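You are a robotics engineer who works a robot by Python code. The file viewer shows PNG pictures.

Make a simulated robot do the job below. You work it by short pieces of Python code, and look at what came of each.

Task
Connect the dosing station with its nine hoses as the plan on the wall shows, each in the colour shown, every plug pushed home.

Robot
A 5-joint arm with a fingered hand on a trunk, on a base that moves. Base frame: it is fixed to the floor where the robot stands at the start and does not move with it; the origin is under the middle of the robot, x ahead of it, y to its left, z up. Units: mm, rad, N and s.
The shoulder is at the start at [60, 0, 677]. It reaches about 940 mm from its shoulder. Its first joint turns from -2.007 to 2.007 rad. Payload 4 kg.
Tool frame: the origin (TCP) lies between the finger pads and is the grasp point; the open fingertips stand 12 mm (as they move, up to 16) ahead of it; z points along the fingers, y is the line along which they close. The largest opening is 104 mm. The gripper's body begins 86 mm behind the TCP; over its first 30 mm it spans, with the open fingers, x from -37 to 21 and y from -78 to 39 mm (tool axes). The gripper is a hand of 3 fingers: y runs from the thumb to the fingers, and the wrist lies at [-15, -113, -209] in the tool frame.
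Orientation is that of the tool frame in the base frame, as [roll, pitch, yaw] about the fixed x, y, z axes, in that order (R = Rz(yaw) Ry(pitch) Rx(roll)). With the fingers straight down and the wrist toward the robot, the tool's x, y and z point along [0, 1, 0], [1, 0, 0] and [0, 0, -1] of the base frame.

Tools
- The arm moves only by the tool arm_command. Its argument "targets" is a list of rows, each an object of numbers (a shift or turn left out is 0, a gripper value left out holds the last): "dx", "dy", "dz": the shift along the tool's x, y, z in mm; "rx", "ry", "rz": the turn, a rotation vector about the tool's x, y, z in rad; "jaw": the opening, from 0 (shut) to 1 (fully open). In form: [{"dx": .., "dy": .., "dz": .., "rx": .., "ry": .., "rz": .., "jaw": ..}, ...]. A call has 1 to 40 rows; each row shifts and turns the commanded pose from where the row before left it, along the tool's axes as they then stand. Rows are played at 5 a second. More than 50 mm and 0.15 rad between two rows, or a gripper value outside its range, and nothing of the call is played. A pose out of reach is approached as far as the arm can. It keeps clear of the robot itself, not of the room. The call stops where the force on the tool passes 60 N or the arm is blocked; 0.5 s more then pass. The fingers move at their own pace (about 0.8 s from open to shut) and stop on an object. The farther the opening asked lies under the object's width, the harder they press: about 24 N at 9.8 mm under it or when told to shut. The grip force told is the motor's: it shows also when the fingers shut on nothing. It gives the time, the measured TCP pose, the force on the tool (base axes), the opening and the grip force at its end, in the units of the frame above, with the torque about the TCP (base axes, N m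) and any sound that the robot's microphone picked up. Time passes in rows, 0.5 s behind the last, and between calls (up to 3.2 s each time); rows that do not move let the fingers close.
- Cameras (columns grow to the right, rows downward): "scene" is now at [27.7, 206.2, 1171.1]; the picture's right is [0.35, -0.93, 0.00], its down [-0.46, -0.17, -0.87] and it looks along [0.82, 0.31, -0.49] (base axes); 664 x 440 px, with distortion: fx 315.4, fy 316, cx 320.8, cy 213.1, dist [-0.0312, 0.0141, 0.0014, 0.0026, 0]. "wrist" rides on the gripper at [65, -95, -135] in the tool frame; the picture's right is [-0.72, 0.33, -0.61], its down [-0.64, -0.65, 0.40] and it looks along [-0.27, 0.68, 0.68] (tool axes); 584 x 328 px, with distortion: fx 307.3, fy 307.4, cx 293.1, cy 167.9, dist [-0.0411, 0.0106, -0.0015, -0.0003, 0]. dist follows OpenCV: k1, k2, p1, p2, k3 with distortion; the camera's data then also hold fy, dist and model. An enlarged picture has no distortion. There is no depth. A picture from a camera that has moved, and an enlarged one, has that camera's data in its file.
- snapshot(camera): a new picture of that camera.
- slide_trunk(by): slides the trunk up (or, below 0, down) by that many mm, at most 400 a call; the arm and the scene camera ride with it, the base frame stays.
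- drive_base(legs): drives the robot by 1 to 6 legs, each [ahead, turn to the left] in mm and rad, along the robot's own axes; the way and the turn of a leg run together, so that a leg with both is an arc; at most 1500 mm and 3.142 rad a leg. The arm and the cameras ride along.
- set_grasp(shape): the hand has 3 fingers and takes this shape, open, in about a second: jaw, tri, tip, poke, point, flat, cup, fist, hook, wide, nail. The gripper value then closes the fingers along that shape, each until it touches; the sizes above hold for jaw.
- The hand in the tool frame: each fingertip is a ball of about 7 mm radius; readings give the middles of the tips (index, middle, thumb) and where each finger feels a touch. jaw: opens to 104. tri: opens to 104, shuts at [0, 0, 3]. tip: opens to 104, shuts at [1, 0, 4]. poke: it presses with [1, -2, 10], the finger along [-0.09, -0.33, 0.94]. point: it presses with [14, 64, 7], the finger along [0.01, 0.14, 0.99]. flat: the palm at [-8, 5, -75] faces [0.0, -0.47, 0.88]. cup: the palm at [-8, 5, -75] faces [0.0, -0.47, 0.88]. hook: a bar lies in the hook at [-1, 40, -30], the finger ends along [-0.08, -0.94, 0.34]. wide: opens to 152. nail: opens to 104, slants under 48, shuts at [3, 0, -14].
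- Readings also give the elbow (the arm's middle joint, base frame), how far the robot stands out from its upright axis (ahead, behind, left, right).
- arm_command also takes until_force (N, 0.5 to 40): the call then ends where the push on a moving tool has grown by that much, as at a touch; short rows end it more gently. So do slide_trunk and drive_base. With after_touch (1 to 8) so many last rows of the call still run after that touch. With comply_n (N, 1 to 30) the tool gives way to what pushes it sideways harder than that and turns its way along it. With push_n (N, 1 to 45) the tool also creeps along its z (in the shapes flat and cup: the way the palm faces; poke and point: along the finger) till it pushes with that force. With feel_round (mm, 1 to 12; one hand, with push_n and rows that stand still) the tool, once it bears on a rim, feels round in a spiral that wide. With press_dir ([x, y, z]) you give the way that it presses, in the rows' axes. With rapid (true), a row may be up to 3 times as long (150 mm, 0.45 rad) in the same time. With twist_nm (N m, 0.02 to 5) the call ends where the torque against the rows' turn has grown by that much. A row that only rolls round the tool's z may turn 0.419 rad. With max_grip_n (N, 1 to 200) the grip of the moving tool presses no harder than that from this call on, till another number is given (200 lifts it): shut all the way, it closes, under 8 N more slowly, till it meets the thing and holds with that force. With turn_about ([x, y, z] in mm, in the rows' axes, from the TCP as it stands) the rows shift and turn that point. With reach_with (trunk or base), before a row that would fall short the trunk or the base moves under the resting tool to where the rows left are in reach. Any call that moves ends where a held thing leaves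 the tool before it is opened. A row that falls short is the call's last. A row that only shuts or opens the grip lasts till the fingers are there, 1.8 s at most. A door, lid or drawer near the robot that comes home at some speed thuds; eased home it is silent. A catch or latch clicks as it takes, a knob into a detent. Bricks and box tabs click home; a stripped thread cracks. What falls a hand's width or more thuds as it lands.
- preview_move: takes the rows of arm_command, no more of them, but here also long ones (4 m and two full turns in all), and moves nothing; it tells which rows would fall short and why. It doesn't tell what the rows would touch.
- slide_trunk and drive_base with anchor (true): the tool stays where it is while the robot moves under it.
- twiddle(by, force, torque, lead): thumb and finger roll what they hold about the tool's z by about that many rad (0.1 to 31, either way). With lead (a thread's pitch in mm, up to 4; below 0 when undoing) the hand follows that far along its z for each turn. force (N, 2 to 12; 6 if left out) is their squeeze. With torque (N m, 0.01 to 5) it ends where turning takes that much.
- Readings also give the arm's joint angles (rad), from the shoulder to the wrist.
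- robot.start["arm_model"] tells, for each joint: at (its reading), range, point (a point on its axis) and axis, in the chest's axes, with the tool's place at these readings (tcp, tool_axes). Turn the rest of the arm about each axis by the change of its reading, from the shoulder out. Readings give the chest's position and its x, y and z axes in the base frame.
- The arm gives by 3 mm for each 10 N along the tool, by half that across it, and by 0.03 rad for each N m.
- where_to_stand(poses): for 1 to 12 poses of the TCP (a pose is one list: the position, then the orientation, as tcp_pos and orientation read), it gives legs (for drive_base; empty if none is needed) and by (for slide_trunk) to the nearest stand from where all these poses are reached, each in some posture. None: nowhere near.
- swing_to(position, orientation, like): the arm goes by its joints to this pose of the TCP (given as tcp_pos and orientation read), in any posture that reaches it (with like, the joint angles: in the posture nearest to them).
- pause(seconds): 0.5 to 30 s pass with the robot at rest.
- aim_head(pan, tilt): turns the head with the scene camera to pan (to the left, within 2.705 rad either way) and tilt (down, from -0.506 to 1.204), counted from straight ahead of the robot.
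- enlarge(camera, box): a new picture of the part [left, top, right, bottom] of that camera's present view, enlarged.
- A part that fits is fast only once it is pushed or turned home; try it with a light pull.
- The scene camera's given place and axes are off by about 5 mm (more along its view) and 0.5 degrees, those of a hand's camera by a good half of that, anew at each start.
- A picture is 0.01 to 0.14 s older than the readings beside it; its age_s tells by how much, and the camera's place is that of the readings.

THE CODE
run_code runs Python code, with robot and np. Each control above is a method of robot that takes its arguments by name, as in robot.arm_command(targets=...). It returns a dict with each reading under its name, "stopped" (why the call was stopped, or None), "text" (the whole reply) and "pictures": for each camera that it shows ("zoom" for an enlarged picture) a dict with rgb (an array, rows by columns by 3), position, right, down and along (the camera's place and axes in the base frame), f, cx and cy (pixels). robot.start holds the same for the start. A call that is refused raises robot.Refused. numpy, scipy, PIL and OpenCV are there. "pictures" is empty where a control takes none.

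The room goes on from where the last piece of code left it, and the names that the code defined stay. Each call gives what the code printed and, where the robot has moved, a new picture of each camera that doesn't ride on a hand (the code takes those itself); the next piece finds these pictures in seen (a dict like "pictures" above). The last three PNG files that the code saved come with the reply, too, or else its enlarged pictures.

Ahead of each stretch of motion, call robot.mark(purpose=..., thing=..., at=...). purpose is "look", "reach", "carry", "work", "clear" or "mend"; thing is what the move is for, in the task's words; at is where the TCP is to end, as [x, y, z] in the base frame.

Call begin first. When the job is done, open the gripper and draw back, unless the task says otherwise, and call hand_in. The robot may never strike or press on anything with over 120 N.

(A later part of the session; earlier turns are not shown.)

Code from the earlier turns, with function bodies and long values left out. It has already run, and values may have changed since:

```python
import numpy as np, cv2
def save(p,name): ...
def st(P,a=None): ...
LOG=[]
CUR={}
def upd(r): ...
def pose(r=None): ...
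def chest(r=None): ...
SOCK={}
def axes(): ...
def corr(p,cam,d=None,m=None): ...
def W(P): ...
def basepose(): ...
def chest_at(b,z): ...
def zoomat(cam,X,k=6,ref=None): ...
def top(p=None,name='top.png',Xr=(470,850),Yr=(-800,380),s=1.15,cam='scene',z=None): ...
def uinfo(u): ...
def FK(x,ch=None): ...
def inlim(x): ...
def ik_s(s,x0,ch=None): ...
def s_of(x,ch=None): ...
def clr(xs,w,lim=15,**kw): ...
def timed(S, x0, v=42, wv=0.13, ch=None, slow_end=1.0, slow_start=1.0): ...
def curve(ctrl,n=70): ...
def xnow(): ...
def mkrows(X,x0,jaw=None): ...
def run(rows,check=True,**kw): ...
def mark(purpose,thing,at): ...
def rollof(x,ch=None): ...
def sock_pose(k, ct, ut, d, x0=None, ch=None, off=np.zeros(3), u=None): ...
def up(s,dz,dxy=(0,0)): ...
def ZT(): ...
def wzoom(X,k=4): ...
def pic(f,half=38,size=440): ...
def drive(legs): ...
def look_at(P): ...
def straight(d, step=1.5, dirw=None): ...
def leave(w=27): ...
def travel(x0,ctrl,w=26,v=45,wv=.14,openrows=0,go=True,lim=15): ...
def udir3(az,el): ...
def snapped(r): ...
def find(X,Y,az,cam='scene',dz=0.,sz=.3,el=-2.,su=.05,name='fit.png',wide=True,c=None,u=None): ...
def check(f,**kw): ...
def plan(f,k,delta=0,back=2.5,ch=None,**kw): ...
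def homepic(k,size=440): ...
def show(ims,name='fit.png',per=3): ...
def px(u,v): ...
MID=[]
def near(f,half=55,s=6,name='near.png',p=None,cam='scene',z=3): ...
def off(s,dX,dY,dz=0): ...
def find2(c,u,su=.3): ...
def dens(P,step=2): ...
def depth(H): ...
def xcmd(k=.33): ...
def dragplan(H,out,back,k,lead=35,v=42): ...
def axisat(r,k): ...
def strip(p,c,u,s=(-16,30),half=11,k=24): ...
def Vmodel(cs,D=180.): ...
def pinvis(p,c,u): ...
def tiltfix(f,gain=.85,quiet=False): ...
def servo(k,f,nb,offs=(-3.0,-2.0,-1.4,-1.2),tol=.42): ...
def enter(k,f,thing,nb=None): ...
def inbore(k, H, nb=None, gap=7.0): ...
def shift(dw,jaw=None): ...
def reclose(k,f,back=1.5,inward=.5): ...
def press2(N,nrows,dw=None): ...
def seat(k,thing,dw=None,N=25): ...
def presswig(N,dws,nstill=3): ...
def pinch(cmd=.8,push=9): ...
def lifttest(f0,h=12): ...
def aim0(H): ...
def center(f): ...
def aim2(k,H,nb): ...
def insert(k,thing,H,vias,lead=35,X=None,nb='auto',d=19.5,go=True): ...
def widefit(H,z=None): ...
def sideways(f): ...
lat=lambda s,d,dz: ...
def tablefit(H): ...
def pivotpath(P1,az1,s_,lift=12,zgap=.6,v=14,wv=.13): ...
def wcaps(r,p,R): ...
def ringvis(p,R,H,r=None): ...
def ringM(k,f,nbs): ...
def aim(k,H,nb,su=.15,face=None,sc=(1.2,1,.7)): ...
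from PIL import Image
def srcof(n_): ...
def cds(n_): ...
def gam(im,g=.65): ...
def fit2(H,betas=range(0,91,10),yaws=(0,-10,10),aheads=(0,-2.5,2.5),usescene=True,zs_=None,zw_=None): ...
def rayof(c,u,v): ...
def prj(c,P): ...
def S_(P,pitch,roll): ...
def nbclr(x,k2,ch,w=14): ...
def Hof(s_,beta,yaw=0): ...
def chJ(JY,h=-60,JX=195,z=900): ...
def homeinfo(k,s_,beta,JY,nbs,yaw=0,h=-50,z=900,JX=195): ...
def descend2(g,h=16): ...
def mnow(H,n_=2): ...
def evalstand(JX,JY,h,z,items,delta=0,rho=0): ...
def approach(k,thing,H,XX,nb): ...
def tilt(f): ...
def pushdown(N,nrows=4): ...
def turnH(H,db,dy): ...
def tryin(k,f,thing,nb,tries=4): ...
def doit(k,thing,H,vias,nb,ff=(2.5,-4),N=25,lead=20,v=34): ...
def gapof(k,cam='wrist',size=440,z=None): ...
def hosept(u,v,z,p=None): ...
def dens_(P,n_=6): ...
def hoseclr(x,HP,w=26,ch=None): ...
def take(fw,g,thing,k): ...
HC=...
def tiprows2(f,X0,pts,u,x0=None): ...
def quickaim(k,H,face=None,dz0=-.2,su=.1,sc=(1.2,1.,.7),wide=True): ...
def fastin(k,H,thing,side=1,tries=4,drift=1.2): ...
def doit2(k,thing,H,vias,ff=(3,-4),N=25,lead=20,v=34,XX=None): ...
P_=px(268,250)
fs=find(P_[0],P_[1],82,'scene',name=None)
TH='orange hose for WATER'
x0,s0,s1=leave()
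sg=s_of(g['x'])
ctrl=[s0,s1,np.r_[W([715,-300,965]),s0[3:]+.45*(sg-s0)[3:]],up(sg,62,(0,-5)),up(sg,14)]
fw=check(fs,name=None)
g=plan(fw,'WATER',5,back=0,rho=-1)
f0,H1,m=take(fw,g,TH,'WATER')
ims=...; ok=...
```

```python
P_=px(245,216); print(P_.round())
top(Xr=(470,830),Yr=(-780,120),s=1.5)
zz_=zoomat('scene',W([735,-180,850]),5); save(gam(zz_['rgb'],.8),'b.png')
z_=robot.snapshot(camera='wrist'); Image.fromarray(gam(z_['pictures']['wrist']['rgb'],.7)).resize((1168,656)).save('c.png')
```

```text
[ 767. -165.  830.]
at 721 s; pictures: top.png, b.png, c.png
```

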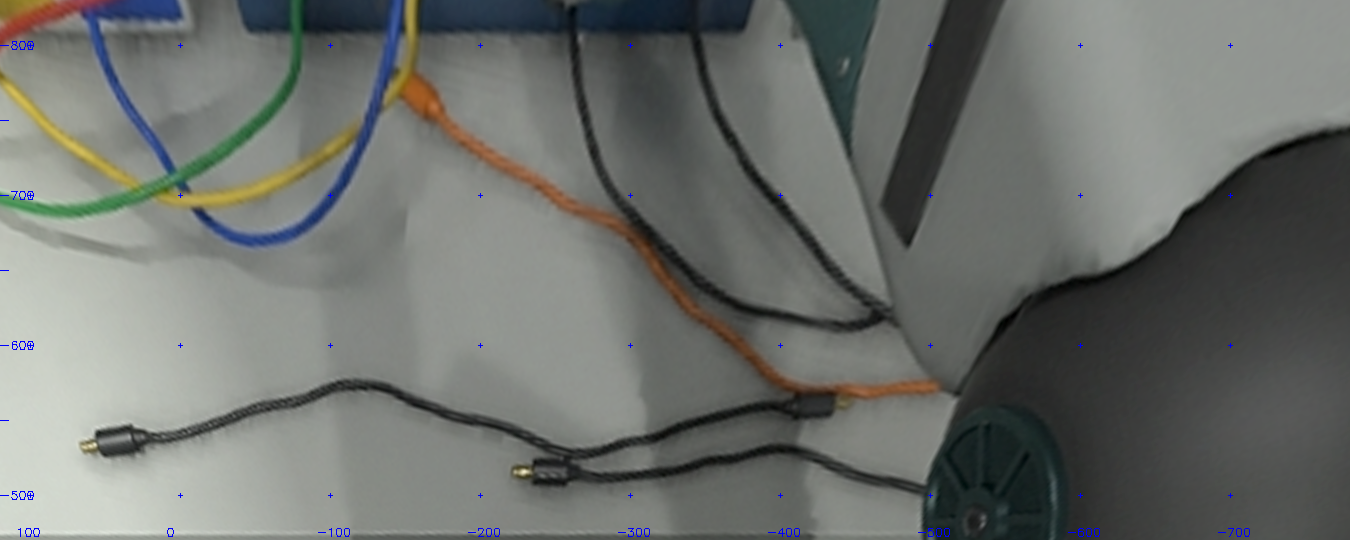

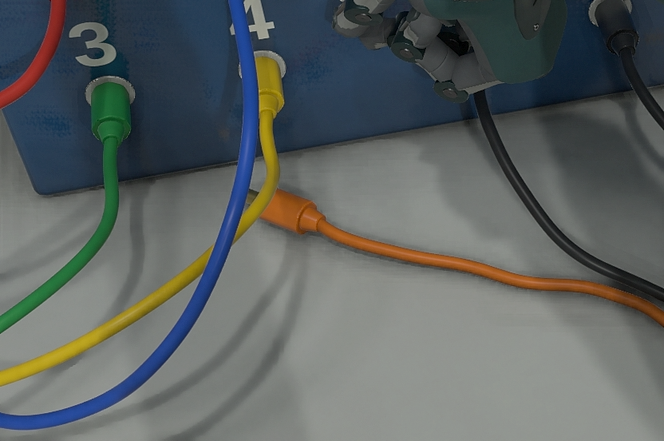

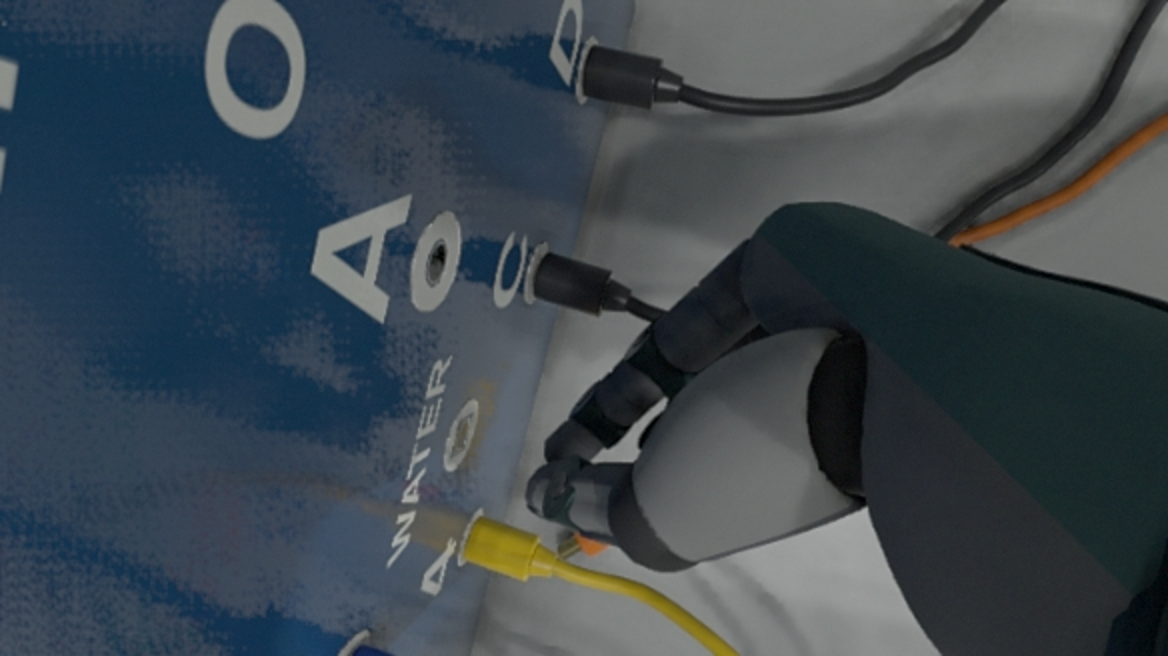

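```python
fs=find(766,-161,48,'scene',name=None)
ims=[fs['im']]+[np.array(Image.fromarray(gapof(k_)).resize((784,440)))[:,172:612] for k_ in ('4','C')]
show(ims)
HY=[(779,-160,881),(750,-160,881),(730,-155,880),(700,-135,880),(670,-100,880)]; HB=[(779,-160,966),(740,-160,962),(700,-157,945),(665,-145,915),(640,-120,885)]
b=basepose()
for back in (0,60,120,160):
    bb=b+np.r_[-back*np.cos(b[2]),-back*np.sin(b[2]),0]; ch=chest_at(bb,chest()[0][2]); print('back',back)
    for dl in (5,9):
        g=plan(fs,'WATER',dl,back=0,rho=-1,ch=ch); print('      ',hoseclr(g['x'],HY,ch=ch),hoseclr(g['x'],HB,ch=ch)[0],hoseclr(g['x'],HC,ch=ch)[0])
```

```text
plug [ 767.1 -159.   829.7] az 45.8 el -3.8 [119] 0.82 shift [ 1.1  2.  -0. ]
4 gap to SOCK -0.1 to ring 0.4 [14] 1.0 ring [ 0.5 -0.6 -0.5] 53 63
C gap to SOCK 1.0 to ring 1.8 [37] 1.0 ring [ 0.8 -1.2  0.5] 30 62
back 0
grasp [-0.841  0.674  2.082 -1.131  1.554] s 1.0 beta 86.6 False {'table': (-48.0, 'wrist', 0)} | home [-0.872  0.335  1.908 -0.177 -2.495] True roll 58.0 {'unit': (1.4, 'ttip', 0), 'plug 4': (15.0, 'prox', 0)}
       [(38.4, 'tprox'), (39.8, 'tdist'), (42.0, 'ttip')] (74.1, 'cam') (22.7, 'palm')
grasp [-0.845  0.585  2.09  -0.923  1.454] s 1.0 beta 81.5 True {'table': (-23.1, 'wrist', 0)} | home [-0.853  0.33   1.874 -0.043  3.422] False roll 77.0 {'unit': (-1.2, 'ttip', 0)}
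       [(33.3, 'tprox'), (34.3, 'thenar'), (35.3, 'tdist')] (59.5, 'cam') (13.4, 'palm')
back 60
grasp [-0.78   0.685  1.949 -0.935  1.496] s 1.0 beta 85.4 True {'table': (-33.6, 'wrist', 0)} | home [-0.79   0.439  1.697  0.04   3.428] False roll 77.0 {'unit': (-1.3, 'ttip', 0)}
       [(35.1, 'tprox'), (36.0, 'thenar'), (37.1, 'tdist')] (59.0, 'cam') (19.9, 'palm')
grasp [-0.777  0.538  1.869 -0.383  1.221] s 1.0 beta 61.5 True {'table': (-0.4, 'ttip', 0), 'unit': (17.2, 'prox', 0)} | home [-0.749  0.446  1.604  0.29   2.7  ] True roll 70.0 {'unit': (-1.1, 'ttip', 0), 'plug C': (7.3, 'prox', 0)}
       [(15.7, 'thenar'), (19.2, 'tprox'), (26.2, 'tdist')] (40.0, 'cam') (6.1, 'palm')
back 120
grasp [-0.719  0.638  1.718 -0.364  1.252] s 1.0 beta 63.9 True {'table': (-0.5, 'ttip', 0)} | home [-0.694  0.573  1.41   0.345  2.677] True roll 69.0 {'unit': (-1.1, 'ttip', 0), 'plug C': (8.1, 'prox', 0)}
       [(15.7, 'thenar'), (19.7, 'tprox'), (27.2, 'tdist')] (38.1, 'wrist') (9.4, 'palm')
grasp [-0.72   0.621  1.62  -0.102  1.098] s 1.0 beta 52.5 True {'table': (0.1, 'ttip', 0), 'unit': (15.1, 'prox', 0)} | home [-0.679  0.612  1.276  0.559  2.413] True roll 58.0 {'unit': (-1.0, 'ttip', 0), 'plug C': (7.4, 'prox', 0)}
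       [(7.3, 'thenar'), (11.9, 'tprox'), (22.9, 'tdist')] (28.0, 'wrist') (11.0, 'palm')
back 160
grasp [-0.685  0.697  1.538 -0.16   1.169] s 1.0 beta 57.6 True {'table': (-0.1, 'ttip', 0), 'unit': (19.4, 'prox', 0)} | home [-0.651  0.696  1.164  0.536  2.476] True roll 60.0 {'unit': (-1.0, 'ttip', 0), 'plug C': (7.4, 'prox', 0)}
       [(9.7, 'thenar'), (14.5, 'tprox'), (24.8, 'tdist')] (28.3, 'wrist') (11.5, 'palm')
grasp [-0.685  0.702  1.437  0.051  1.034] s 1.0 beta 48.2 True {'table': (0.2, 'ttip', 0), 'unit': (14.0, 'prox', 0)} | home [-0.641  0.755  1.004  0.74   2.287] True roll 53.0 {'unit': (-1.0, 'ttip', 0), 'plug C': (9.7, 'prox', 0)}
       [(3.4, 'thenar'), (8.4, 'tprox'), (21.6, 'tdist')] (21.7, 'wrist') (14.8, 'palm')
at 721 s; pictures: fit.png
```

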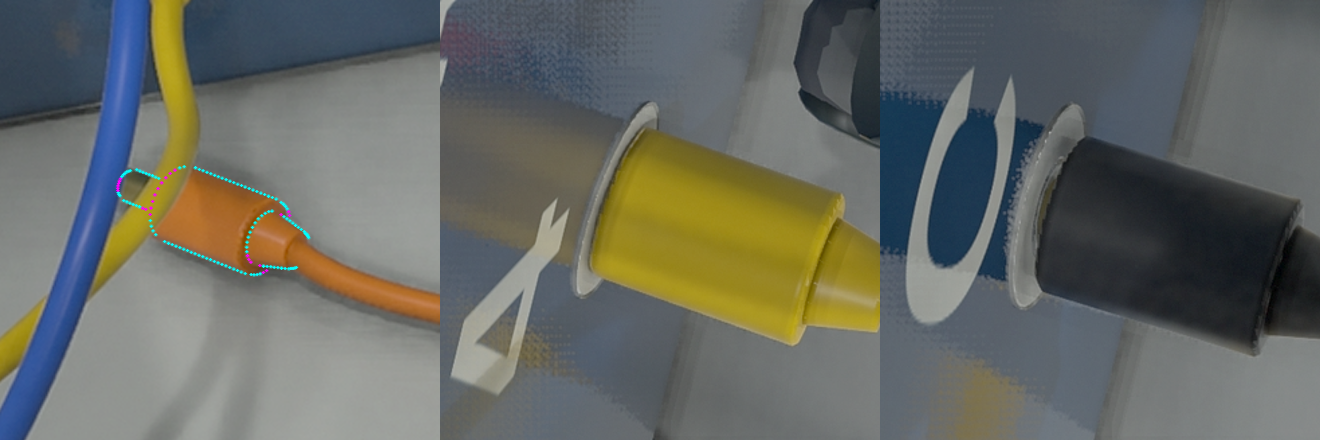

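```python
ims=[]
for k_ in ('4','C','D'):
    z=wzoom(SOCK[k_]-3*axes()[0],6); im=gam(z['rgb'],.6); q_=prj(corr(z,'wrist'),SOCK[k_]-3*axes()[0]).astype(int)
    im=np.pad(im,((80,80),(80,80),(0,0))); ims.append(np.array(Image.fromarray(im[q_[1]:q_[1]+160,q_[0]:q_[0]+160]).resize((440,440),Image.BICUBIC)))
show(ims)
```

```text
at 721 s; pictures: fit.png
```

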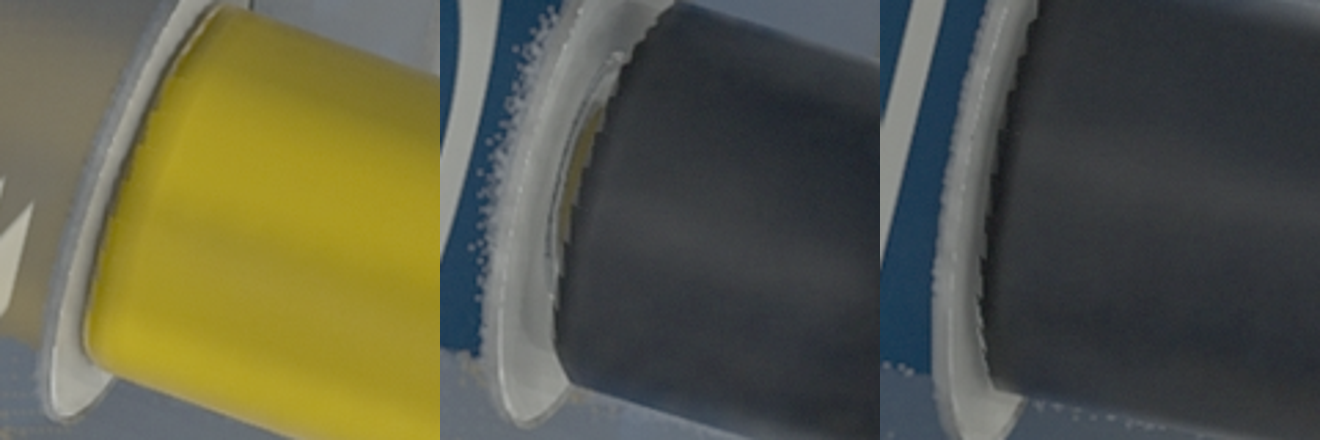

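```python
n=axes()[0]; Hn=dict(ut=np.array([np.cos(np.radians(34)),0,np.sin(np.radians(34))])); Hn['ct']=np.array([.5,-.5,3.2])+19*Hn['ut']
x0=xnow(); s0=s_of(x0)
xs,e=sock_pose('C',Hn['ct'],Hn['ut'],1.8,x0,off=W([0,0,-.3])); sn=s_of(xs)
X=timed(curve([s0,off(s0,-3,-25,12),off(sn,-3,-4,40),off(sn,-1,-2.5,12),sn],60),x0,v=14)
HD=[(779,-330,881),(750,-333,878),(722,-348,870),(690,-380,855)]
print(len(X),clr(X,24,10),min(hoseclr(x,HD,24)[0] for x in X),min(hoseclr(x,HC,24)[0] for x in X),rollof(xs))
mark('reach','black plug in OUT C: press it fully home',sn[:3])
r=run(mkrows(X,x0,24))
fC=inbore('C',Hn,gap=2.); save(pic(fC),'a.png')
```

```text
11 {'plug C': (2.9, 'tip', 7)} (3.3, 'prox') (5.1, 'ttip') 47.173574943422665
t 724.2 stop None tcp [744.6, 343.4, 882.4] st [ 777.5 -260.6  882.4] ori [-2.225, -0.387, 0.291] F [-0.7, -0.2, -0.8] M [0.01, 0.02, -0.01] w 22.9 gf 0.0 q [-0.712  0.377  1.649  0.649  2.15 ] chest [325.0, -185.8, 898.1]
in hand [16.69 -0.13 14.38] beta 31.8 yaw -0.0 az -1.8 el 1.2 inl [95] 0.98 | ring [ 0.2  0.2 -1.3] 38/60 | tip-ring [11.7 -0.6  1.7]
at 724 s; pictures: scene, a.png
```

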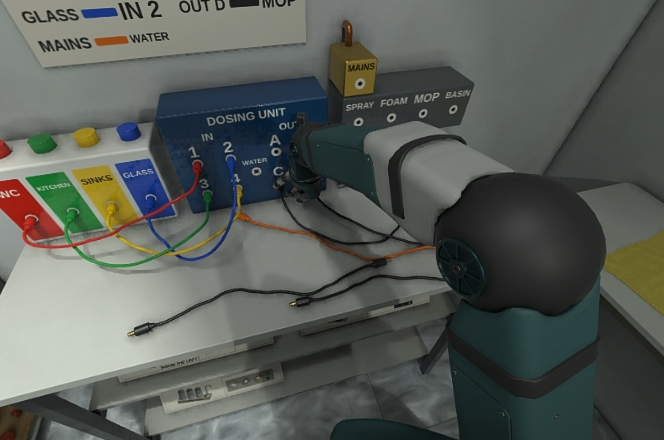

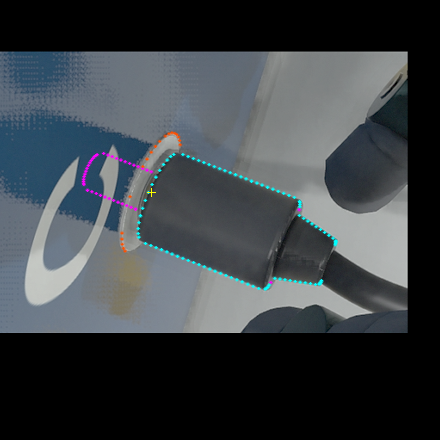

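```python
mark('work','black plug in OUT C: press it fully home',SOCK['C']-30*axes()[0])
lat,Hq=reclose('C',fC,back=18,inward=.3)
press2(24,6); snapped(CUR)
fC2=inbore('C',Hn,gap=1.); save(pic(fC2),'a.png')
z=wzoom(SOCK['C']-8*axes()[0],6); save(gam(z['rgb'],.6),'b.png')
```

```text
move [ 1.9  0.8 -2. ] then square [ 0.  -0.5 -0. ]
t 725.4 stop None tcp [745.9, 344.1, 880.5] st [ 778.9 -261.   880.5] ori [-2.225, -0.386, 0.292] F [-1.2, -1.3, -0.7] M [-0.04, 0.05, -0.05] w 4.2 gf 12.2 q [-0.714  0.382  1.644  0.648  2.152] chest [324.9, -186.0, 898.1]
  > touch: [[2.6, 3.3, 5.2], -, [0.0, -5.2, 4.3]]
   tips [0.8, 7.9, 3.4] [-0.2, -9.6, 2.7] mid [-8.3, -3.9, -48.9]
t 726.8 stop None tcp [749.1, 344.6, 881.9] st [ 781.6 -262.8  881.9] ori [-2.234, -0.38, 0.295] F [-12.9, -16.0, -0.5] M [-0.13, 0.05, -0.06] w 0.3 gf 24.2 q [-0.709  0.4    1.616  0.668  2.149] chest [324.6, -186.7, 899.2]
  > mean force: [-9.01, -11.45, 0.73]
  > touch: [[2.3, 5.5, 5.5], -, [-0.8, -5.5, 4.0]]
   tips [0.6, 8.2, 5.3] [-2.1, -9.0, 3.9] mid [-7.6, -2.2, -57.5]
in hand [14.96 -0.64 14.02] beta 33.3 yaw -1.7 az 0.4 el 1.0 inl [39] 1.00 | ring [ 0.1 -0.2  0.1] 34/57 | tip-ring [14.4  0.8 -1.3]
at 727 s; pictures: scene, a.png, b.png
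```

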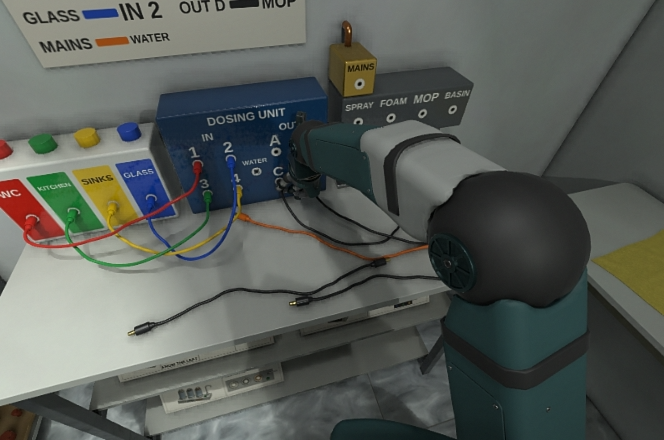

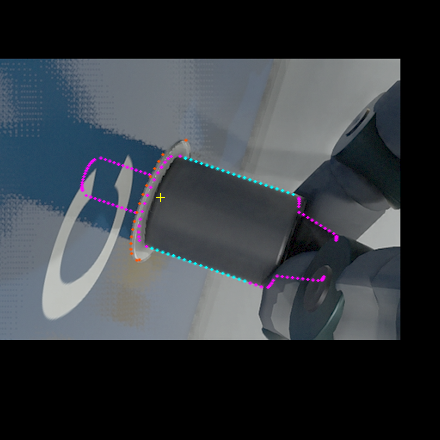

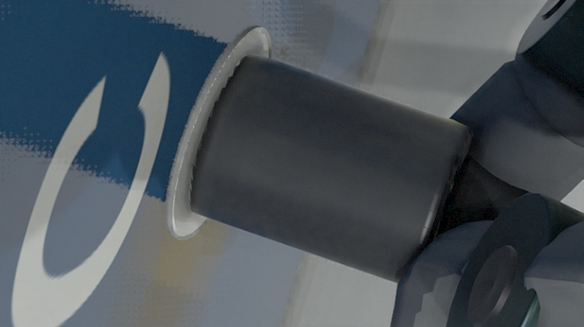

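```python
mark('clear','black plug in OUT C',W([760,-266,935]))
run(straight(-5.5,3)+[dict(jaw=24/104)],check=False)
z=wzoom(SOCK['C']-8*axes()[0],6); save(gam(z['rgb'],.6),'b.png')
x0=xnow(); s0=s_of(x0)
b=basepose(); back=175; bb=b+np.r_[-back*np.cos(b[2]),-back*np.sin(b[2]),0]; ch2=chest_at(bb,chest()[0][2])
g=plan(fs,'WATER',8,back=0,rho=-1,ch=ch2); sg=s_of(g['x'],ch2)
ctrl=[s0,off(s0,-3,-5,35),np.r_[W([765,-300,990]),s0[3:]+.25*(sg-s0)[3:]]]
X=travel(x0,ctrl,w=24,go=False); print(min(hoseclr(x,HD,24)[0] for x in X))
for t_ in (0,.3,.6,1):
    c_=chest_at(b+t_*(bb-b),chest()[0][2]); print(st(FK(X[-1],c_)[0]).round(),hoseclr(X[-1],HB,24,ch=c_)[0])
travel(x0,ctrl,w=24,lim=0)
hp=CUR['head pan, tilt']; print(hp,CUR['stands out'])
mark('look','floor behind the robot',pose()[0])
upd(robot.aim_head(pan=2.7,tilt=1.0))
```

```text
t 728.5 stop None tcp [750.9, 347.2, 880.4] st [ 784.7 -262.1  880.4] ori [-2.227, -0.387, 0.293] F [-0.7, 1.0, 0.5] M [-0.01, 0.0, 0.01] w 25.8 gf 0.0 q [-0.71   0.398  1.623  0.653  2.149] chest [324.9, -185.4, 899.9]
grasp [-0.672  0.735  1.389  0.06   1.042] s 1.0 beta 48.8 True {'table': (0.2, 'ttip', 0), 'unit': (14.8, 'prox', 0)} | home [-0.629  0.802  0.929  0.763  2.281] True roll 53.0 {'unit': (-1.0, 'ttip', 0), 'plug C': (9.8, 'prox', 0)}
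rows 7 lim True {'plug C': (1.8, 'tip', 0), 'plug D': (6.6, 'prox', 0)}
(3.8, 'prox')
[ 765. -300.  990.] (116.8, 'ttip')
[ 720. -273.  990.] (94.2, 'ttip')
[ 675. -246.  990.] (83.0, 'ttip')
[ 615. -210.  990.] (94.4, 'tip')
rows 7 lim True {}
t 730.4 stop None tcp [759.8, 307.2, 987.2] st [ 763.7 -297.3  987.2] ori [-2.301, -0.559, 0.499] F [-0.5, 0.3, 0.0] M [-0.03, -0.02, 0.03] w 25.1 gf 0.0 q [-0.644  0.204  1.623  0.728  1.871] chest [324.8, -185.4, 899.9]
[0.271, 0.799] [561.0, 286.0, 415.0, 326.0]
at 733 s; pictures: scene, b.png
```

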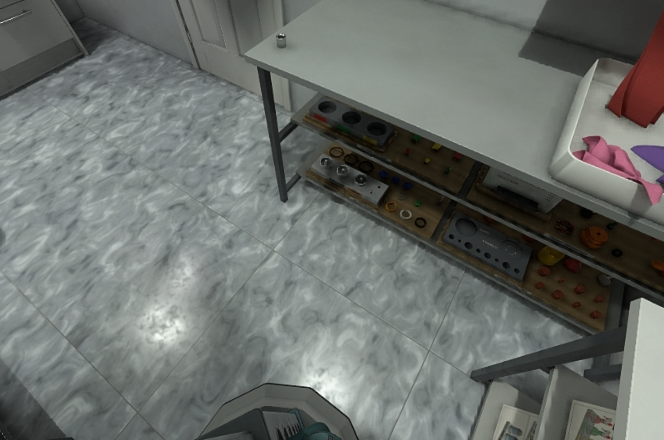

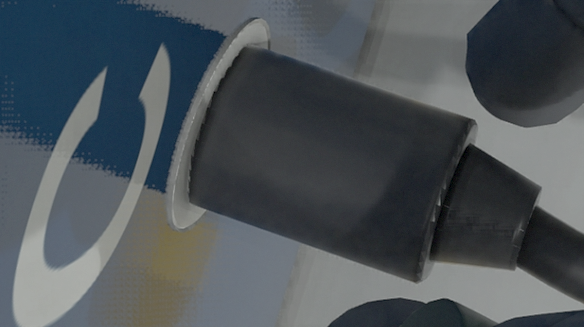

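```python
mark('mend',TH+', left plug',sg[:3])
drive([[-175,0]]); upd(robot.aim_head(**look_at(W([700,-300,880]))))
fs=find(767,-159,46,'scene',name=None)
g=plan(fs,'WATER',8,back=0,rho=-1); sg=s_of(g['x']); p,R=FK(g['x']); tz=R[:,2]
x0=xnow(); s0=s_of(x0)
def along(s,d): return np.r_[s[:3]+d,s[3:]]
ctrl=[s0,np.r_[W([690,-225,935]),s0[3:]+.7*(sg-s0)[3:]],along(up(sg,22),-55*tz),along(up(sg,14),-12*tz),up(sg,13)]
X=travel(x0,ctrl,go=False)
for x in X[::2].tolist()+[X[-1].tolist()]:
    x=np.array(x); print(st(FK(x)[0]).round(),hoseclr(x,HY)[0],hoseclr(x,HB)[0],hoseclr(x,HC)[0])
show([fs['im']])
```

```text
t 734.7 stop None tcp [589.9, 269.9, 987.2] st [ 614.5 -208.   987.2] ori [-2.301, -0.559, 0.499] F [0.0, 0.5, -0.6] M [0.01, -0.01, -0.02] w 25.1 gf 0.0 q [-0.642  0.204  1.623  0.726  1.874] chest [153.9, -223.0, 898.8]
base [ -41. -268.] -31.1 J1 [  11. -299.]
plug [ 767.6 -157.9  829.7] az 49.4 el 0.5 [127] 0.86 shift [ 0.6  1.1 -0. ]
grasp [-0.676  0.753  1.303  0.2    0.942] s 1.0 beta 38.3 True {'table': (0.4, 'ttip', 0), 'unit': (10.2, 'prox', 0)} | home [-0.624  0.957  0.583  1.083  2.107] True roll 46.0 {'unit': (-1.1, 'ttip', 0), 'plug C': (15.3, 'prox', 0)}
rows 12 lim True {'plug 4': (13.6, 'mid', 10), 'unit': (10.2, 'prox', 11), 'table': (13.4, 'ttip', 11)}
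[ 618. -210.  986.] (137.7, 'tip') (91.1, 'ttip') (138.2, 'prox')
[ 639. -214.  971.] (121.5, 'tip') (71.0, 'ttip') (114.2, 'prox')
[ 672. -217.  948.] (91.8, 'ttip') (43.9, 'ttip') (78.1, 'tip')
[ 710. -212.  923.] (56.0, 'ttip') (31.6, 'tdist') (49.3, 'dist')
[ 753. -181.  883.] (-0.9, 'ttip') (16.5, 'thenar') (36.0, 'm1')
[ 765. -162.  850.] (-4.3, 'tprox') (21.2, 'wrist') (27.5, 'palm')
[ 766. -160.  846.] (-3.8, 'tprox') (17.5, 'wrist') (26.9, 'palm')
at 737 s; pictures: scene, fit.png
```

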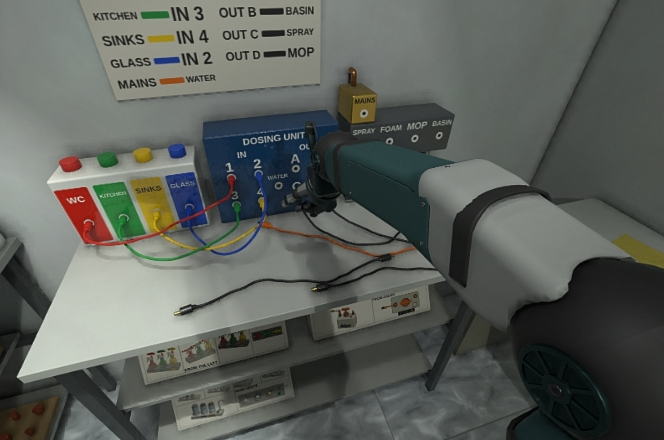

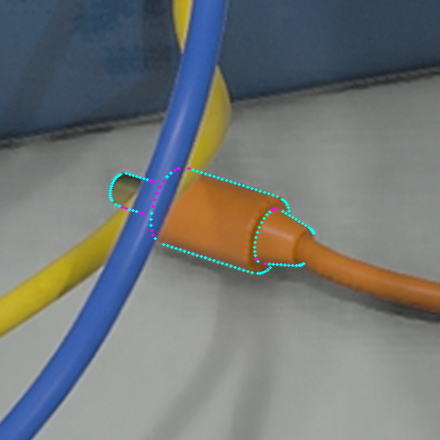

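```python
fs=dict(c=W([767.3,-158.5,ZT()+8.4]),u=udir3(46.5,-3))
g=plan(fs,'WATER',7,back=0,rho=-1); sg=s_of(g['x'])
ctrl=[s0,np.r_[W([680,-235,925]),s0[3:]+.75*(sg-s0)[3:]],off(sg,-36,-48,26),off(sg,-10,-14,14),off(sg,-2,-2.5,13)]
X=travel(x0,ctrl,go=False)
print(min(hoseclr(x,HY)[0] for x in X),min(hoseclr(x,HB)[0] for x in X),min(hoseclr(x,HC)[0] for x in X))
travel(x0,ctrl,lim=0,v=36)
fw=check(fs,name=None)
for dl in (4,7): g=plan(fw,'WATER',dl,back=0,rho=-1)
z_=robot.snapshot(camera='wrist'); Image.fromarray(gam(z_['pictures']['wrist']['rgb'],.7)).resize((1168,656)).save('c.png'); show([fw['im']])
```

```text
grasp [-0.675  0.732  1.398  0.043  1.056] s 1.0 beta 48.8 True {'table': (0.2, 'ttip', 0), 'unit': (15.2, 'prox', 0)} | home [-0.631  0.802  0.927  0.765  2.283] True roll 53.0 {'unit': (-1.0, 'ttip', 0), 'plug C': (9.8, 'prox', 0)}
rows 12 lim True {'table': (13.2, 'ttip', 11)}
(1.5, 'tprox') (25.2, 'wrist') (7.0, 'prox')
rows 13 lim True {}
t 740.1 stop None tcp [666.0, 406.3, 844.9] st [ 763.4 -160.9  844.9] ori [-3.111, -0.797, 1.667] F [0.9, 0.4, 0.2] M [0.01, 0.0, -0.04] w 26.5 gf 0.0 q [-0.674  0.705  1.405  0.07   1.056] chest [154.3, -222.8, 898.8]
plug [ 767.3 -158.4  829.7] az 47.3 el -2.9 [72] 0.91 shift [0.  0.1 0. ]
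grasp [-0.674  0.727  1.456 -0.072  1.131] s 1.0 beta 53.8 True {'table': (-0.0, 'ttip', 0), 'unit': (18.2, 'prox', 0)} | home [-0.636  0.762  1.027  0.647  2.38 ] True roll 56.0 {'unit': (-1.0, 'ttip', 0), 'plug C': (8.1, 'prox', 0)}
grasp [-0.675  0.736  1.379  0.078  1.033] s 1.0 beta 47.2 True {'table': (0.2, 'ttip', 0), 'unit': (14.2, 'prox', 0)} | home [-0.63   0.818  0.888  0.806  2.254] True roll 52.0 {'unit': (-1.0, 'ttip', 0), 'plug C': (10.5, 'prox', 0)}
at 740 s; pictures: scene, c.png, fit.png
```

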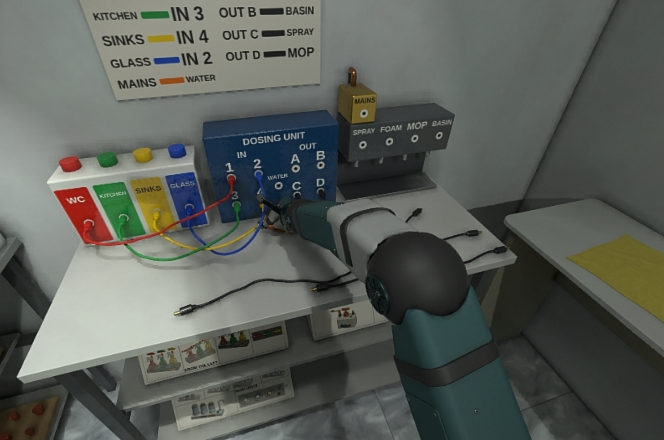

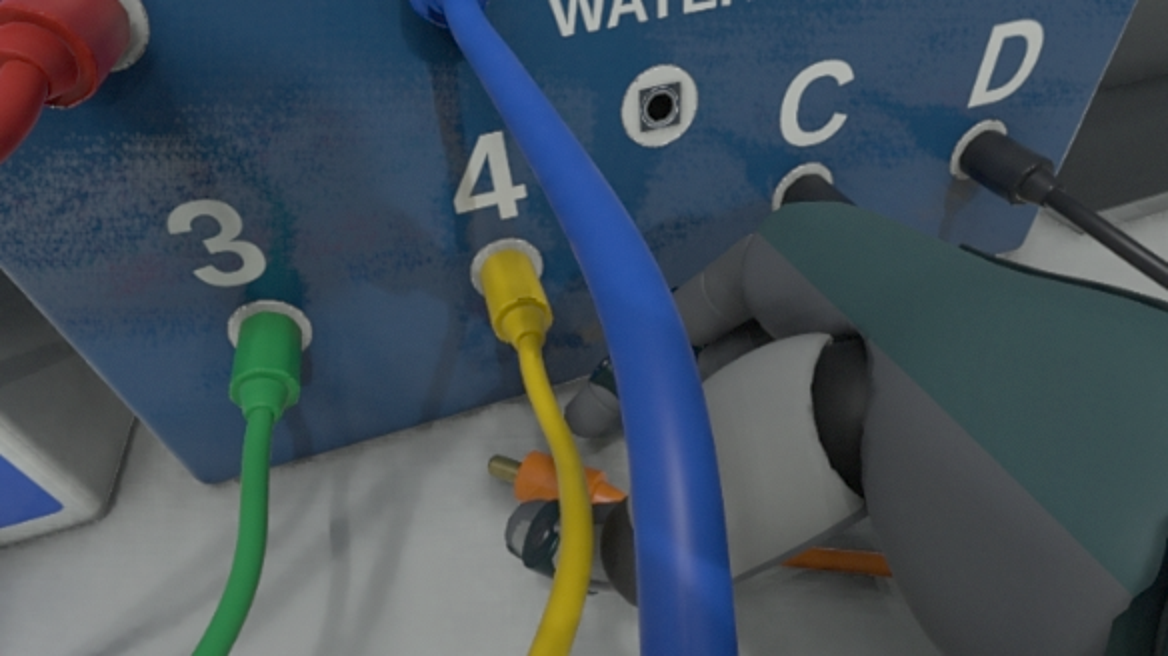

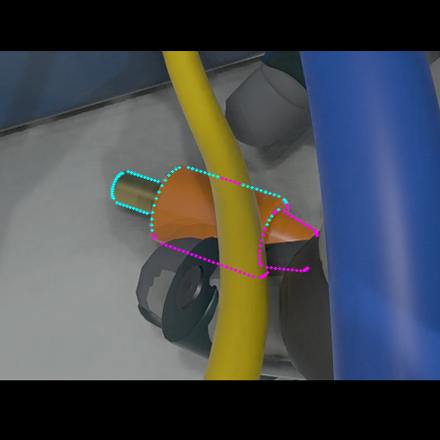

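```python
def pinclr(x,H,HP,ch=None):
    p,R=FK(x,ch); A_=st(p+R@(H['ct']-10*H['ut'])); B_=st(p+R@(H['ct']+22*H['ut'])); P=dens_(HP); d_=B_-A_; t=np.clip((P-A_)@d_/(d_@d_),0,1)
    return round(float((np.linalg.norm(P-A_-t[:,None]*d_,axis=1)-3-np.where(t>.72,3.6,8.4)).min()),1)
def simcarry(k,g,vias,hoses,ff=(3,-4),lead=20):
    Hf=turnH(dict(ct=g['ct'],ut=g['ut']),*ff); x0=ik_s(up(s_of(g['x']),10),g['x'])
    xs,e=sock_pose(k,Hf['ct'],Hf['ut'],17.5); xl,e=sock_pose(k,Hf['ct'],Hf['ut'],17.5+lead,xs); s0=s_of(x0); sl=s_of(xl)
    X=timed(curve([s0]+[np.r_[W(P),s0[3:]+(sl-s0)[3:]*a] for P,a in vias]+[sl,s_of(xs)],90),x0,v=34,wv=.14)
    print('rows',len(X),'ok',all(inlim(x) for x in X),clr(X[2:],14,15))
    for HP in hoses: print('   hand',min(hoseclr(x,HP,14)[0] for x in X),'plug',min(pinclr(x,Hf,HP) for x in X))
    return X
HY=[(779,-160,881),(750,-163,881),(730,-162,880),(700,-145,880),(670,-105,880)]
VI=[((738,-180,843),.0),((712,-198,855),.08),((708,-205,915),.4),((725,-210,926),.85)]
X=simcarry('WATER',g,VI,[HY,HB,HC],lead=18)
```

```text
rows 16 ok True {'table': (14.5, 'ttip', 0)}
   hand (-0.9, 'thenar') plug 14.2
   hand (25.1, 'wrist') plug 44.8
   hand (15.2, 'prox') plug 52.2
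at 740 s; pictures: none, as the robot has not moved
```

```python
f0,H1,m=take(fw,g,TH,'WATER'); ims=[f0['im']]; ok=False
if m<9 and CUR['width']<12.8:
    if H1['frac']<.6: H1=dict(H1,ct=f0['ct'],ut=f0['ut'])
    f,ok=doit2('WATER',TH,H1,VI,ff=(3,-4),lead=18)
    ims+=[pic(q_) for q_ in MID[-2:]]+([homepic('WATER')] if ok else [])
print(ok); show(ims,per=2)
```

```text
t 741.5 stop None tcp [667.6, 408.7, 831.8] st [ 766.2 -160.2  831.8] ori [-3.123, -0.779, 1.691] F [0.4, 0.5, -1.0] M [0.02, 0.0, 0.01] w 26.5 gf 0.0 q [-0.675  0.731  1.389  0.065  1.033] chest [154.4, -222.8, 898.8]
   at touch [ 0.7  0.  -1. ]
t 743.0 stop None tcp [667.1, 408.7, 831.1] st [ 765.8 -159.9  831.1] ori [-3.124, -0.782, 1.689] F [-0.1, -0.1, 2.4] M [0.03, 0.02, -0.01] w 13.9 gf 23.3 q [-0.675  0.735  1.389  0.058  1.035] chest [154.2, -223.1, 898.8]
  > mean force: [0.38, -0.11, 2.58]
  > touch: [[0.0, 7.8, 5.1], -, [-0.6, -8.9, 3.2]]
   tips [-0.1, 12.5, 3.1] [0.7, -13.5, 3.3] mid [-7.6, -3.5, -49.9]
t 743.9 stop None tcp [667.2, 408.5, 830.9] st [ 765.8 -160.1  830.9] ori [-3.134, -0.784, 1.696] F [-1.2, 0.5, 11.2] M [0.04, -0.07, -0.01] w 11.5 gf 24.3 q [-0.675  0.737  1.395  0.045  1.035] chest [153.3, -223.3, 897.9]
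  > mean force: [-0.61, 0.32, 9.02]
  > touch: [[-1.3, 9.7, 5.5], -, [-0.3, -9.2, 2.8]]
   tips [1.1, 12.0, 4.0] [1.5, -13.2, 3.5] mid [-8.0, -2.5, -57.3]
plug [ 766.4 -158.8  829.7] az 48.7 el -2.6 [75] 0.89 shift [-0.9 -0.8  0. ]
   ct [ 1.3 -0.7  2.5] beta 47.2 yaw 5.4 ahead 0.1 outward -1.29
t 744.9 stop None tcp [667.7, 409.8, 837.9] st [ 767.  -159.5  837.9] ori [-3.121, -0.778, 1.69] F [-0.5, 0.1, -0.2] M [0.0, 0.01, 0.03] w 12.8 gf 10.4 q [-0.675  0.726  1.382  0.077  1.035] chest [155.3, -222.7, 898.1]
  > touch: [[0.3, 7.7, 3.9], -, [-1.2, -9.3, 2.5]]
in hand [ 0.66 -1.1   1.83] beta 47.5 yaw 3.1 az 51.1 el -3.0 inl [85] 0.94
   pin 9.64 (q 0.36 0.18) cos fit 0.343 by pin 0.350
   m [0.5 0.5] axis-tp -1.25 gf 10.4
False
at 745 s; pictures: scene, fit.png
```

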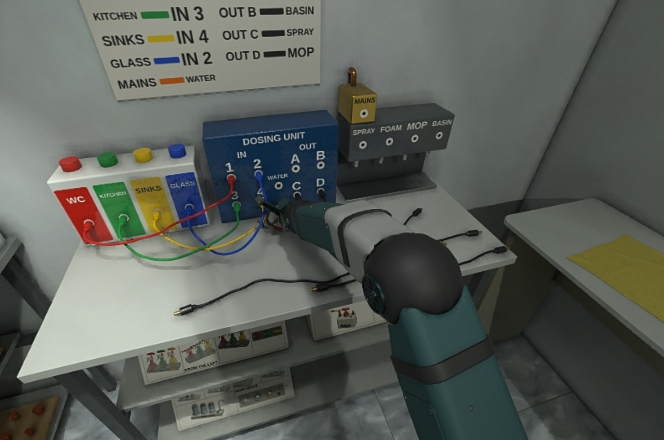

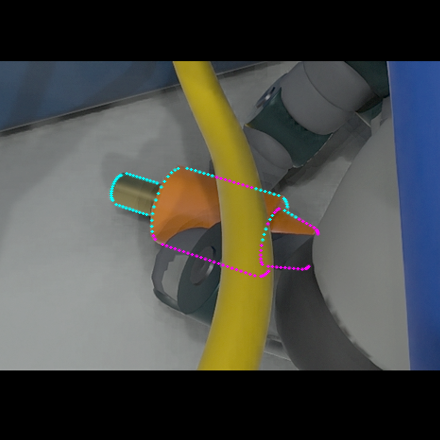

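```python
mark('reach',TH,pose()[0]-[0,0,7])
pushdown(17,8)
f0=tablefit(H1); mark('carry',TH,SOCK['WATER']-30*axes()[0]); H1,m=lifttest(f0); ok=False; ims=[f0['im']]
if m<9 and CUR['width']<11.6:
    f,ok=doit2('WATER',TH,H1,VI,ff=(3,-5),lead=18)
    ims+=[pic(q_) for q_ in MID[-2:]]+([homepic('WATER')] if ok else [])
print(ok); show(ims,per=2)
```

```text
t 747.1 stop None tcp [669.1, 409.4, 830.5] st [ 767.8 -160.8  830.5] ori [3.14, -0.792, 1.705] F [0.8, 0.3, 17.7] M [0.1, -0.1, 0.05] w 12.7 gf 24.0 q [-0.675  0.742  1.391  0.033  1.033] chest [154.5, -223.9, 899.0]
  > mean force: [0.64, -0.62, 11.23]
  > touch: [[-1.6, 10.6, 6.5], -, [1.2, -9.3, 2.4]]
   tips [0.4, 11.7, 3.2] [0.9, -13.4, 1.4] mid [-8.3, -1.8, -59.1]
plug [ 768.  -157.9  829.7] az 50.3 el -2.5 [69] 0.87 shift [0.1 0.8 0.1]
   ct [ 0.8 -0.2  2.5] beta 47.5 yaw 3.8 ahead 0.3 outward -0.91
t 748.0 stop None tcp [667.2, 408.9, 837.6] st [ 766.  -159.8  837.6] ori [-3.124, -0.777, 1.693] F [-0.6, -0.1, 0.2] M [-0.02, 0.01, -0.03] w 12.3 gf 10.3 q [-0.675  0.726  1.382  0.077  1.033] chest [156.0, -222.5, 899.2]
  > touch: [[-0.2, 9.0, 3.9], -, [-0.7, -7.4, 3.4]]
in hand [ 0.57 -0.63  2.19] beta 47.6 yaw 2.8 az 51.5 el -3.3 inl [82] 0.92
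   pin 9.62 (q 0.35 0.18) cos fit 0.342 by pin 0.352
   m [1.2 1.1] axis-tp -0.94 gf 10.3
False
at 748 s; pictures: scene, fit.png
```

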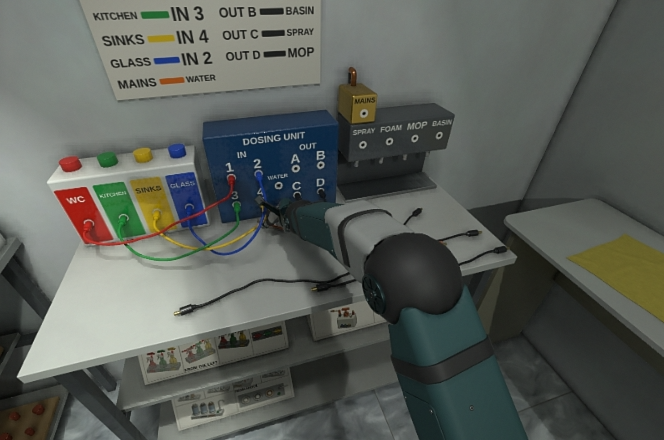

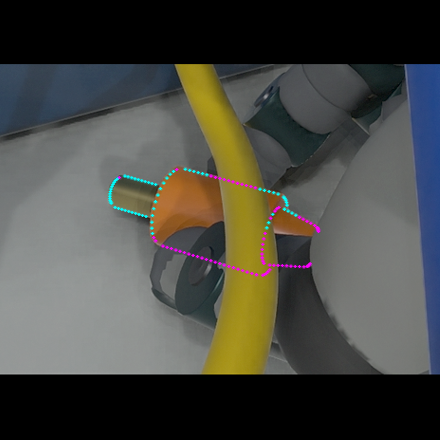

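```python
f,ok=doit2('WATER',TH,H1,VI,ff=(3,-5),lead=18)
ims=[pic(q_) for q_ in MID[-2:]]+([homepic('WATER')] if ok else [])
print(ok); show(ims,per=3)
```

```text
rows 16 lim True path {'table': (5.8, 'ttip', 0), 'unit': (19.6, 'ttip', 15), 'plug C': (19.0, 'prox', 15)} pin gap 4.3 home {'unit': (2.1, 'ttip', 0), 'plug C': (11.0, 'prox', 0)} roll 55.0 q [-0.636  0.78   0.965  0.753  2.352]
t 751.7 stop stopped in row 16: the held thing left the tool; the commanded pose is now the measured one tcp [709.4, 378.8, 920.3] st [ 776.1 -210.7  920.3] ori [-2.006, -0.437, -0.046] F [0.5, 0.0, -0.6] M [-0.03, 0.01, -0.01] w 0.0 gf 6.3 q [-0.639  0.693  1.121  0.682  2.358] chest [156.0, -222.5, 899.3]
  > stopped in row 16: the held thing left the tool; the commanded pose is now the measured one
LOST ON THE WAY
False
at 752 s; pictures: scene, fit.png
```

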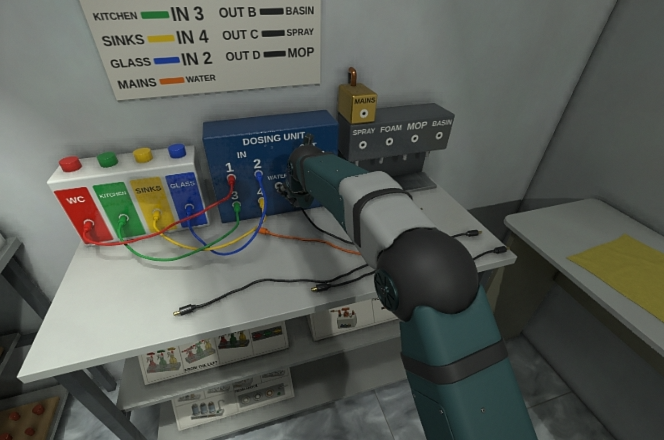

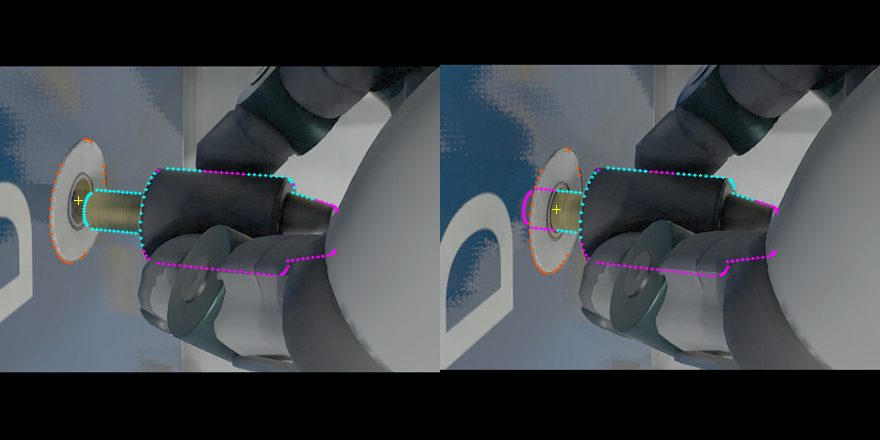

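```python
for n_ in ['h0','h1','h2','h3','h4','h5','h6','h7','h8','h9','h10','H0','H2']:
    v_=globals().get(n_)
    if isinstance(v_,dict) and 'ut' in v_:
        ut=v_['ut']; P_=st(v_['pose'][0]).round() if v_.get('pose') is not None else None
        print(n_,np.round(v_['ct'],1),'b %.1f y %.1f'%(np.degrees(np.arctan2(ut[2],abs(ut[0]))),np.degrees(np.arcsin(ut[1]))),P_,uinfo(v_['u']) if 'u' in v_ else '')
for L in LOG:
    if 50<L['t']<97: print(L['t'],st(L['tcp_pos']).round(1),L['orientation'],'F',L['force'],'w',L['width'],L['gripper_force'],L['fingertips'][0],L['fingertips'][2],L.get('touch'))
P_=px(265,231); print(P_.round())
zz_=zoomat('scene',W([735,-180,850]),5); save(gam(zz_['rgb'],.8),'b.png')
```

```text
h0 [ 1.  -2.9  4.1] b 31.3 y 5.2 [725.  85. 833.] az 84.9 el -0.9
h1 [ 0.6 -2.1  4.3] b 28.2 y 5.7 [726.  86. 862.] az 84.3 el 2.2
h2 [ 0.4 -1.8  4.7] b 28.0 y 5.5 [726.  86. 862.] az 84.5 el 2.4
h3 [ 0.7 -1.3  4.1] b 27.9 y 4.5 [729.  57. 904.] az 42.4 el 12.6
h4 [ 1.2 -0.9  3.9] b 37.3 y -3.4 [774.  28. 896.] az 12.3 el 0.6
h5 [ 1.3 -1.4  4.9] b 40.3 y -4.3 [774.  28. 896.] az 15.3 el -0.5
h6 [ 1.3 -1.5  5.5] b 40.1 y -3.9 [774.  28. 896.] az 14.9 el -0.7
h7 [ 1.3 -1.6  6.5] b 40.8 y -5.6 [774.  28. 896.] az 16.4 el 0.2
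h8 [ 1.8 -1.5  7.4] b 41.8 y -3.7 [774.  28. 896.] az 16.2 el -1.9
h9 [ 0.4 -2.   7. ] b 45.8 y -3.7 [786.  19. 897.] az 19.2 el -4.2
h10 [-0.3 -2.9  7.5] b 28.5 y -9.5 [778.  23. 896.] az -4.5 el 12.1
H0 [ 1.8 -1.5  7.4] b 41.8 y -3.7 [774.  28. 896.] az 16.2 el -1.9
H2 [ 4.5 -1.2  0.6] b 33.0 y 0.0 None 
51.3 [726.   87.6 834. ] [-3.14, -0.534, 2.33] F [0.4, -0.1, 0.2] w 25.6 0.0 [0.4, 19.8, 4.0] [0.2, -21.9, 2.7] [None, None, [-6.0, -22.0, 11.7]]
53.0 [725.7  88.1 832.3] [-3.138, -0.534, 2.329] F [-0.3, -0.6, 3.1] w 10.0 7.7 [1.1, 10.6, 3.8] [1.4, -15.1, 3.1] [[1.0, 6.7, 3.9], None, [-0.6, -12.1, 4.7]]
54.8 [726.1  87.4 862.6] [-3.14, -0.534, 2.33] F [0.2, -0.2, -0.2] w 11.9 3.7 [0.8, 11.6, 4.5] [1.4, -15.1, 3.1] [[1.1, 7.1, 4.2], None, [0.2, -9.3, 3.0]]
59.0 [726.2  87.5 862.2] [-3.14, -0.534, 2.33] F [0.3, -0.1, -0.1] w 11.9 3.7 [0.8, 11.6, 4.5] [1.4, -15.1, 3.1] [[1.5, 7.2, 4.3], None, [0.3, -9.3, 3.8]]
61.3 [730.3  58.5 902.1] [-2.455, -0.664, 1.251] F [0.0, -0.5, 0.6] w 10.6 5.9 [0.8, 11.6, 4.5] [1.4, -15.1, 3.1] [[1.6, 6.9, 4.3], None, [0.7, -8.8, 2.9]]
64.4 [774.5  25.4 896.3] [-2.12, -0.336, 0.394] F [-0.7, 0.2, 0.4] w 10.4 6.0 [0.8, 11.6, 4.5] [0.1, -15.2, 3.2] [[-0.2, 7.2, 3.7], None, [0.5, -8.9, 4.4]]
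75.7 [774.4  25.2 896.4] [-2.117, -0.337, 0.389] F [-0.3, -0.8, -0.4] w 11.8 5.9 [0.8, 11.6, 4.5] [0.1, -15.2, 3.2] [[-0.2, 7.0, 3.4], None, [1.5, -8.8, 2.4]]
86.4 [774.4  25.2 896.4] [-2.117, -0.337, 0.389] F [-1.4, 0.5, 0.8] w 11.7 6.1 [0.8, 11.6, 4.5] [0.1, -15.2, 3.2] [[0.4, 6.6, 3.4], None, [0.5, -10.0, 3.4]]
94.5 [785.   19.1 896.7] [-2.123, -0.34, 0.392] F [-1.6, -1.1, -0.5] w 12.3 8.0 [0.7, 10.6, 3.8] [0.5, -13.5, 4.0] [[-0.3, 7.0, 4.0], None, [0.0, -9.8, 4.0]]
96.2 [778.2  23.7 894.7] [-1.965, -0.279, 0.142] F [-1.4, -0.1, -0.1] w 0.0 1.8 [2.3, 5.0, 4.4] [0.3, -8.3, 1.9] None
[ 740. -153.  830.]
at 752 s; pictures: b.png
```

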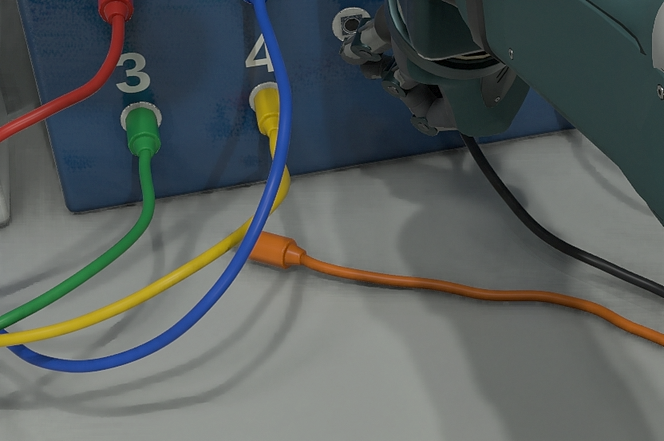

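```python
fs=find(741,-153,58,'scene',name=None,su=.02,el=-2.8)
for dl in (0,3):
    g=plan(fs,'WATER',dl,back=0,rho=-.5); print('      ',hoseclr(g['x'],HY),hoseclr(g['x'],HB)[0],hoseclr(g['x'],HC)[0])
show([fs['im']]); print(cds('regrasp')[:10])
```

```text
plug [ 743.3 -148.4  829.7] az 40.8 el -8.5 [90] 0.63 shift [ 2.3  4.6 -0. ]
grasp [-0.691  0.849  1.705 -0.947  1.556] s 1.0 beta 82.1 False {'table': (-52.3, 'fore', 0)} | home [-0.701  0.681  1.331  0.112 -2.643] True roll 66.0 {'unit': (1.8, 'tip', 0), 'plug 4': (16.1, 'prox', 0)}
       [(38.8, 'tprox'), (39.8, 'thenar'), (40.6, 'tdist')] (60.7, 'thenar') (42.1, 'palm')
grasp [-0.695  0.85   1.705 -0.949  1.556] s 1.0 beta 83.3 False {'table': (-52.6, 'fore', 0)} | home [-0.698  0.688  1.284  0.202 -2.68 ] True roll 69.0 {'unit': (-0.1, 'ttip', 0), 'plug 4': (19.4, 'prox', 0)}
       [(38.8, 'tprox'), (39.1, 'thenar'), (40.7, 'tdist')] (59.4, 'thenar') (43.9, 'palm')
regrasp: F
at 752 s; pictures: fit.png
```

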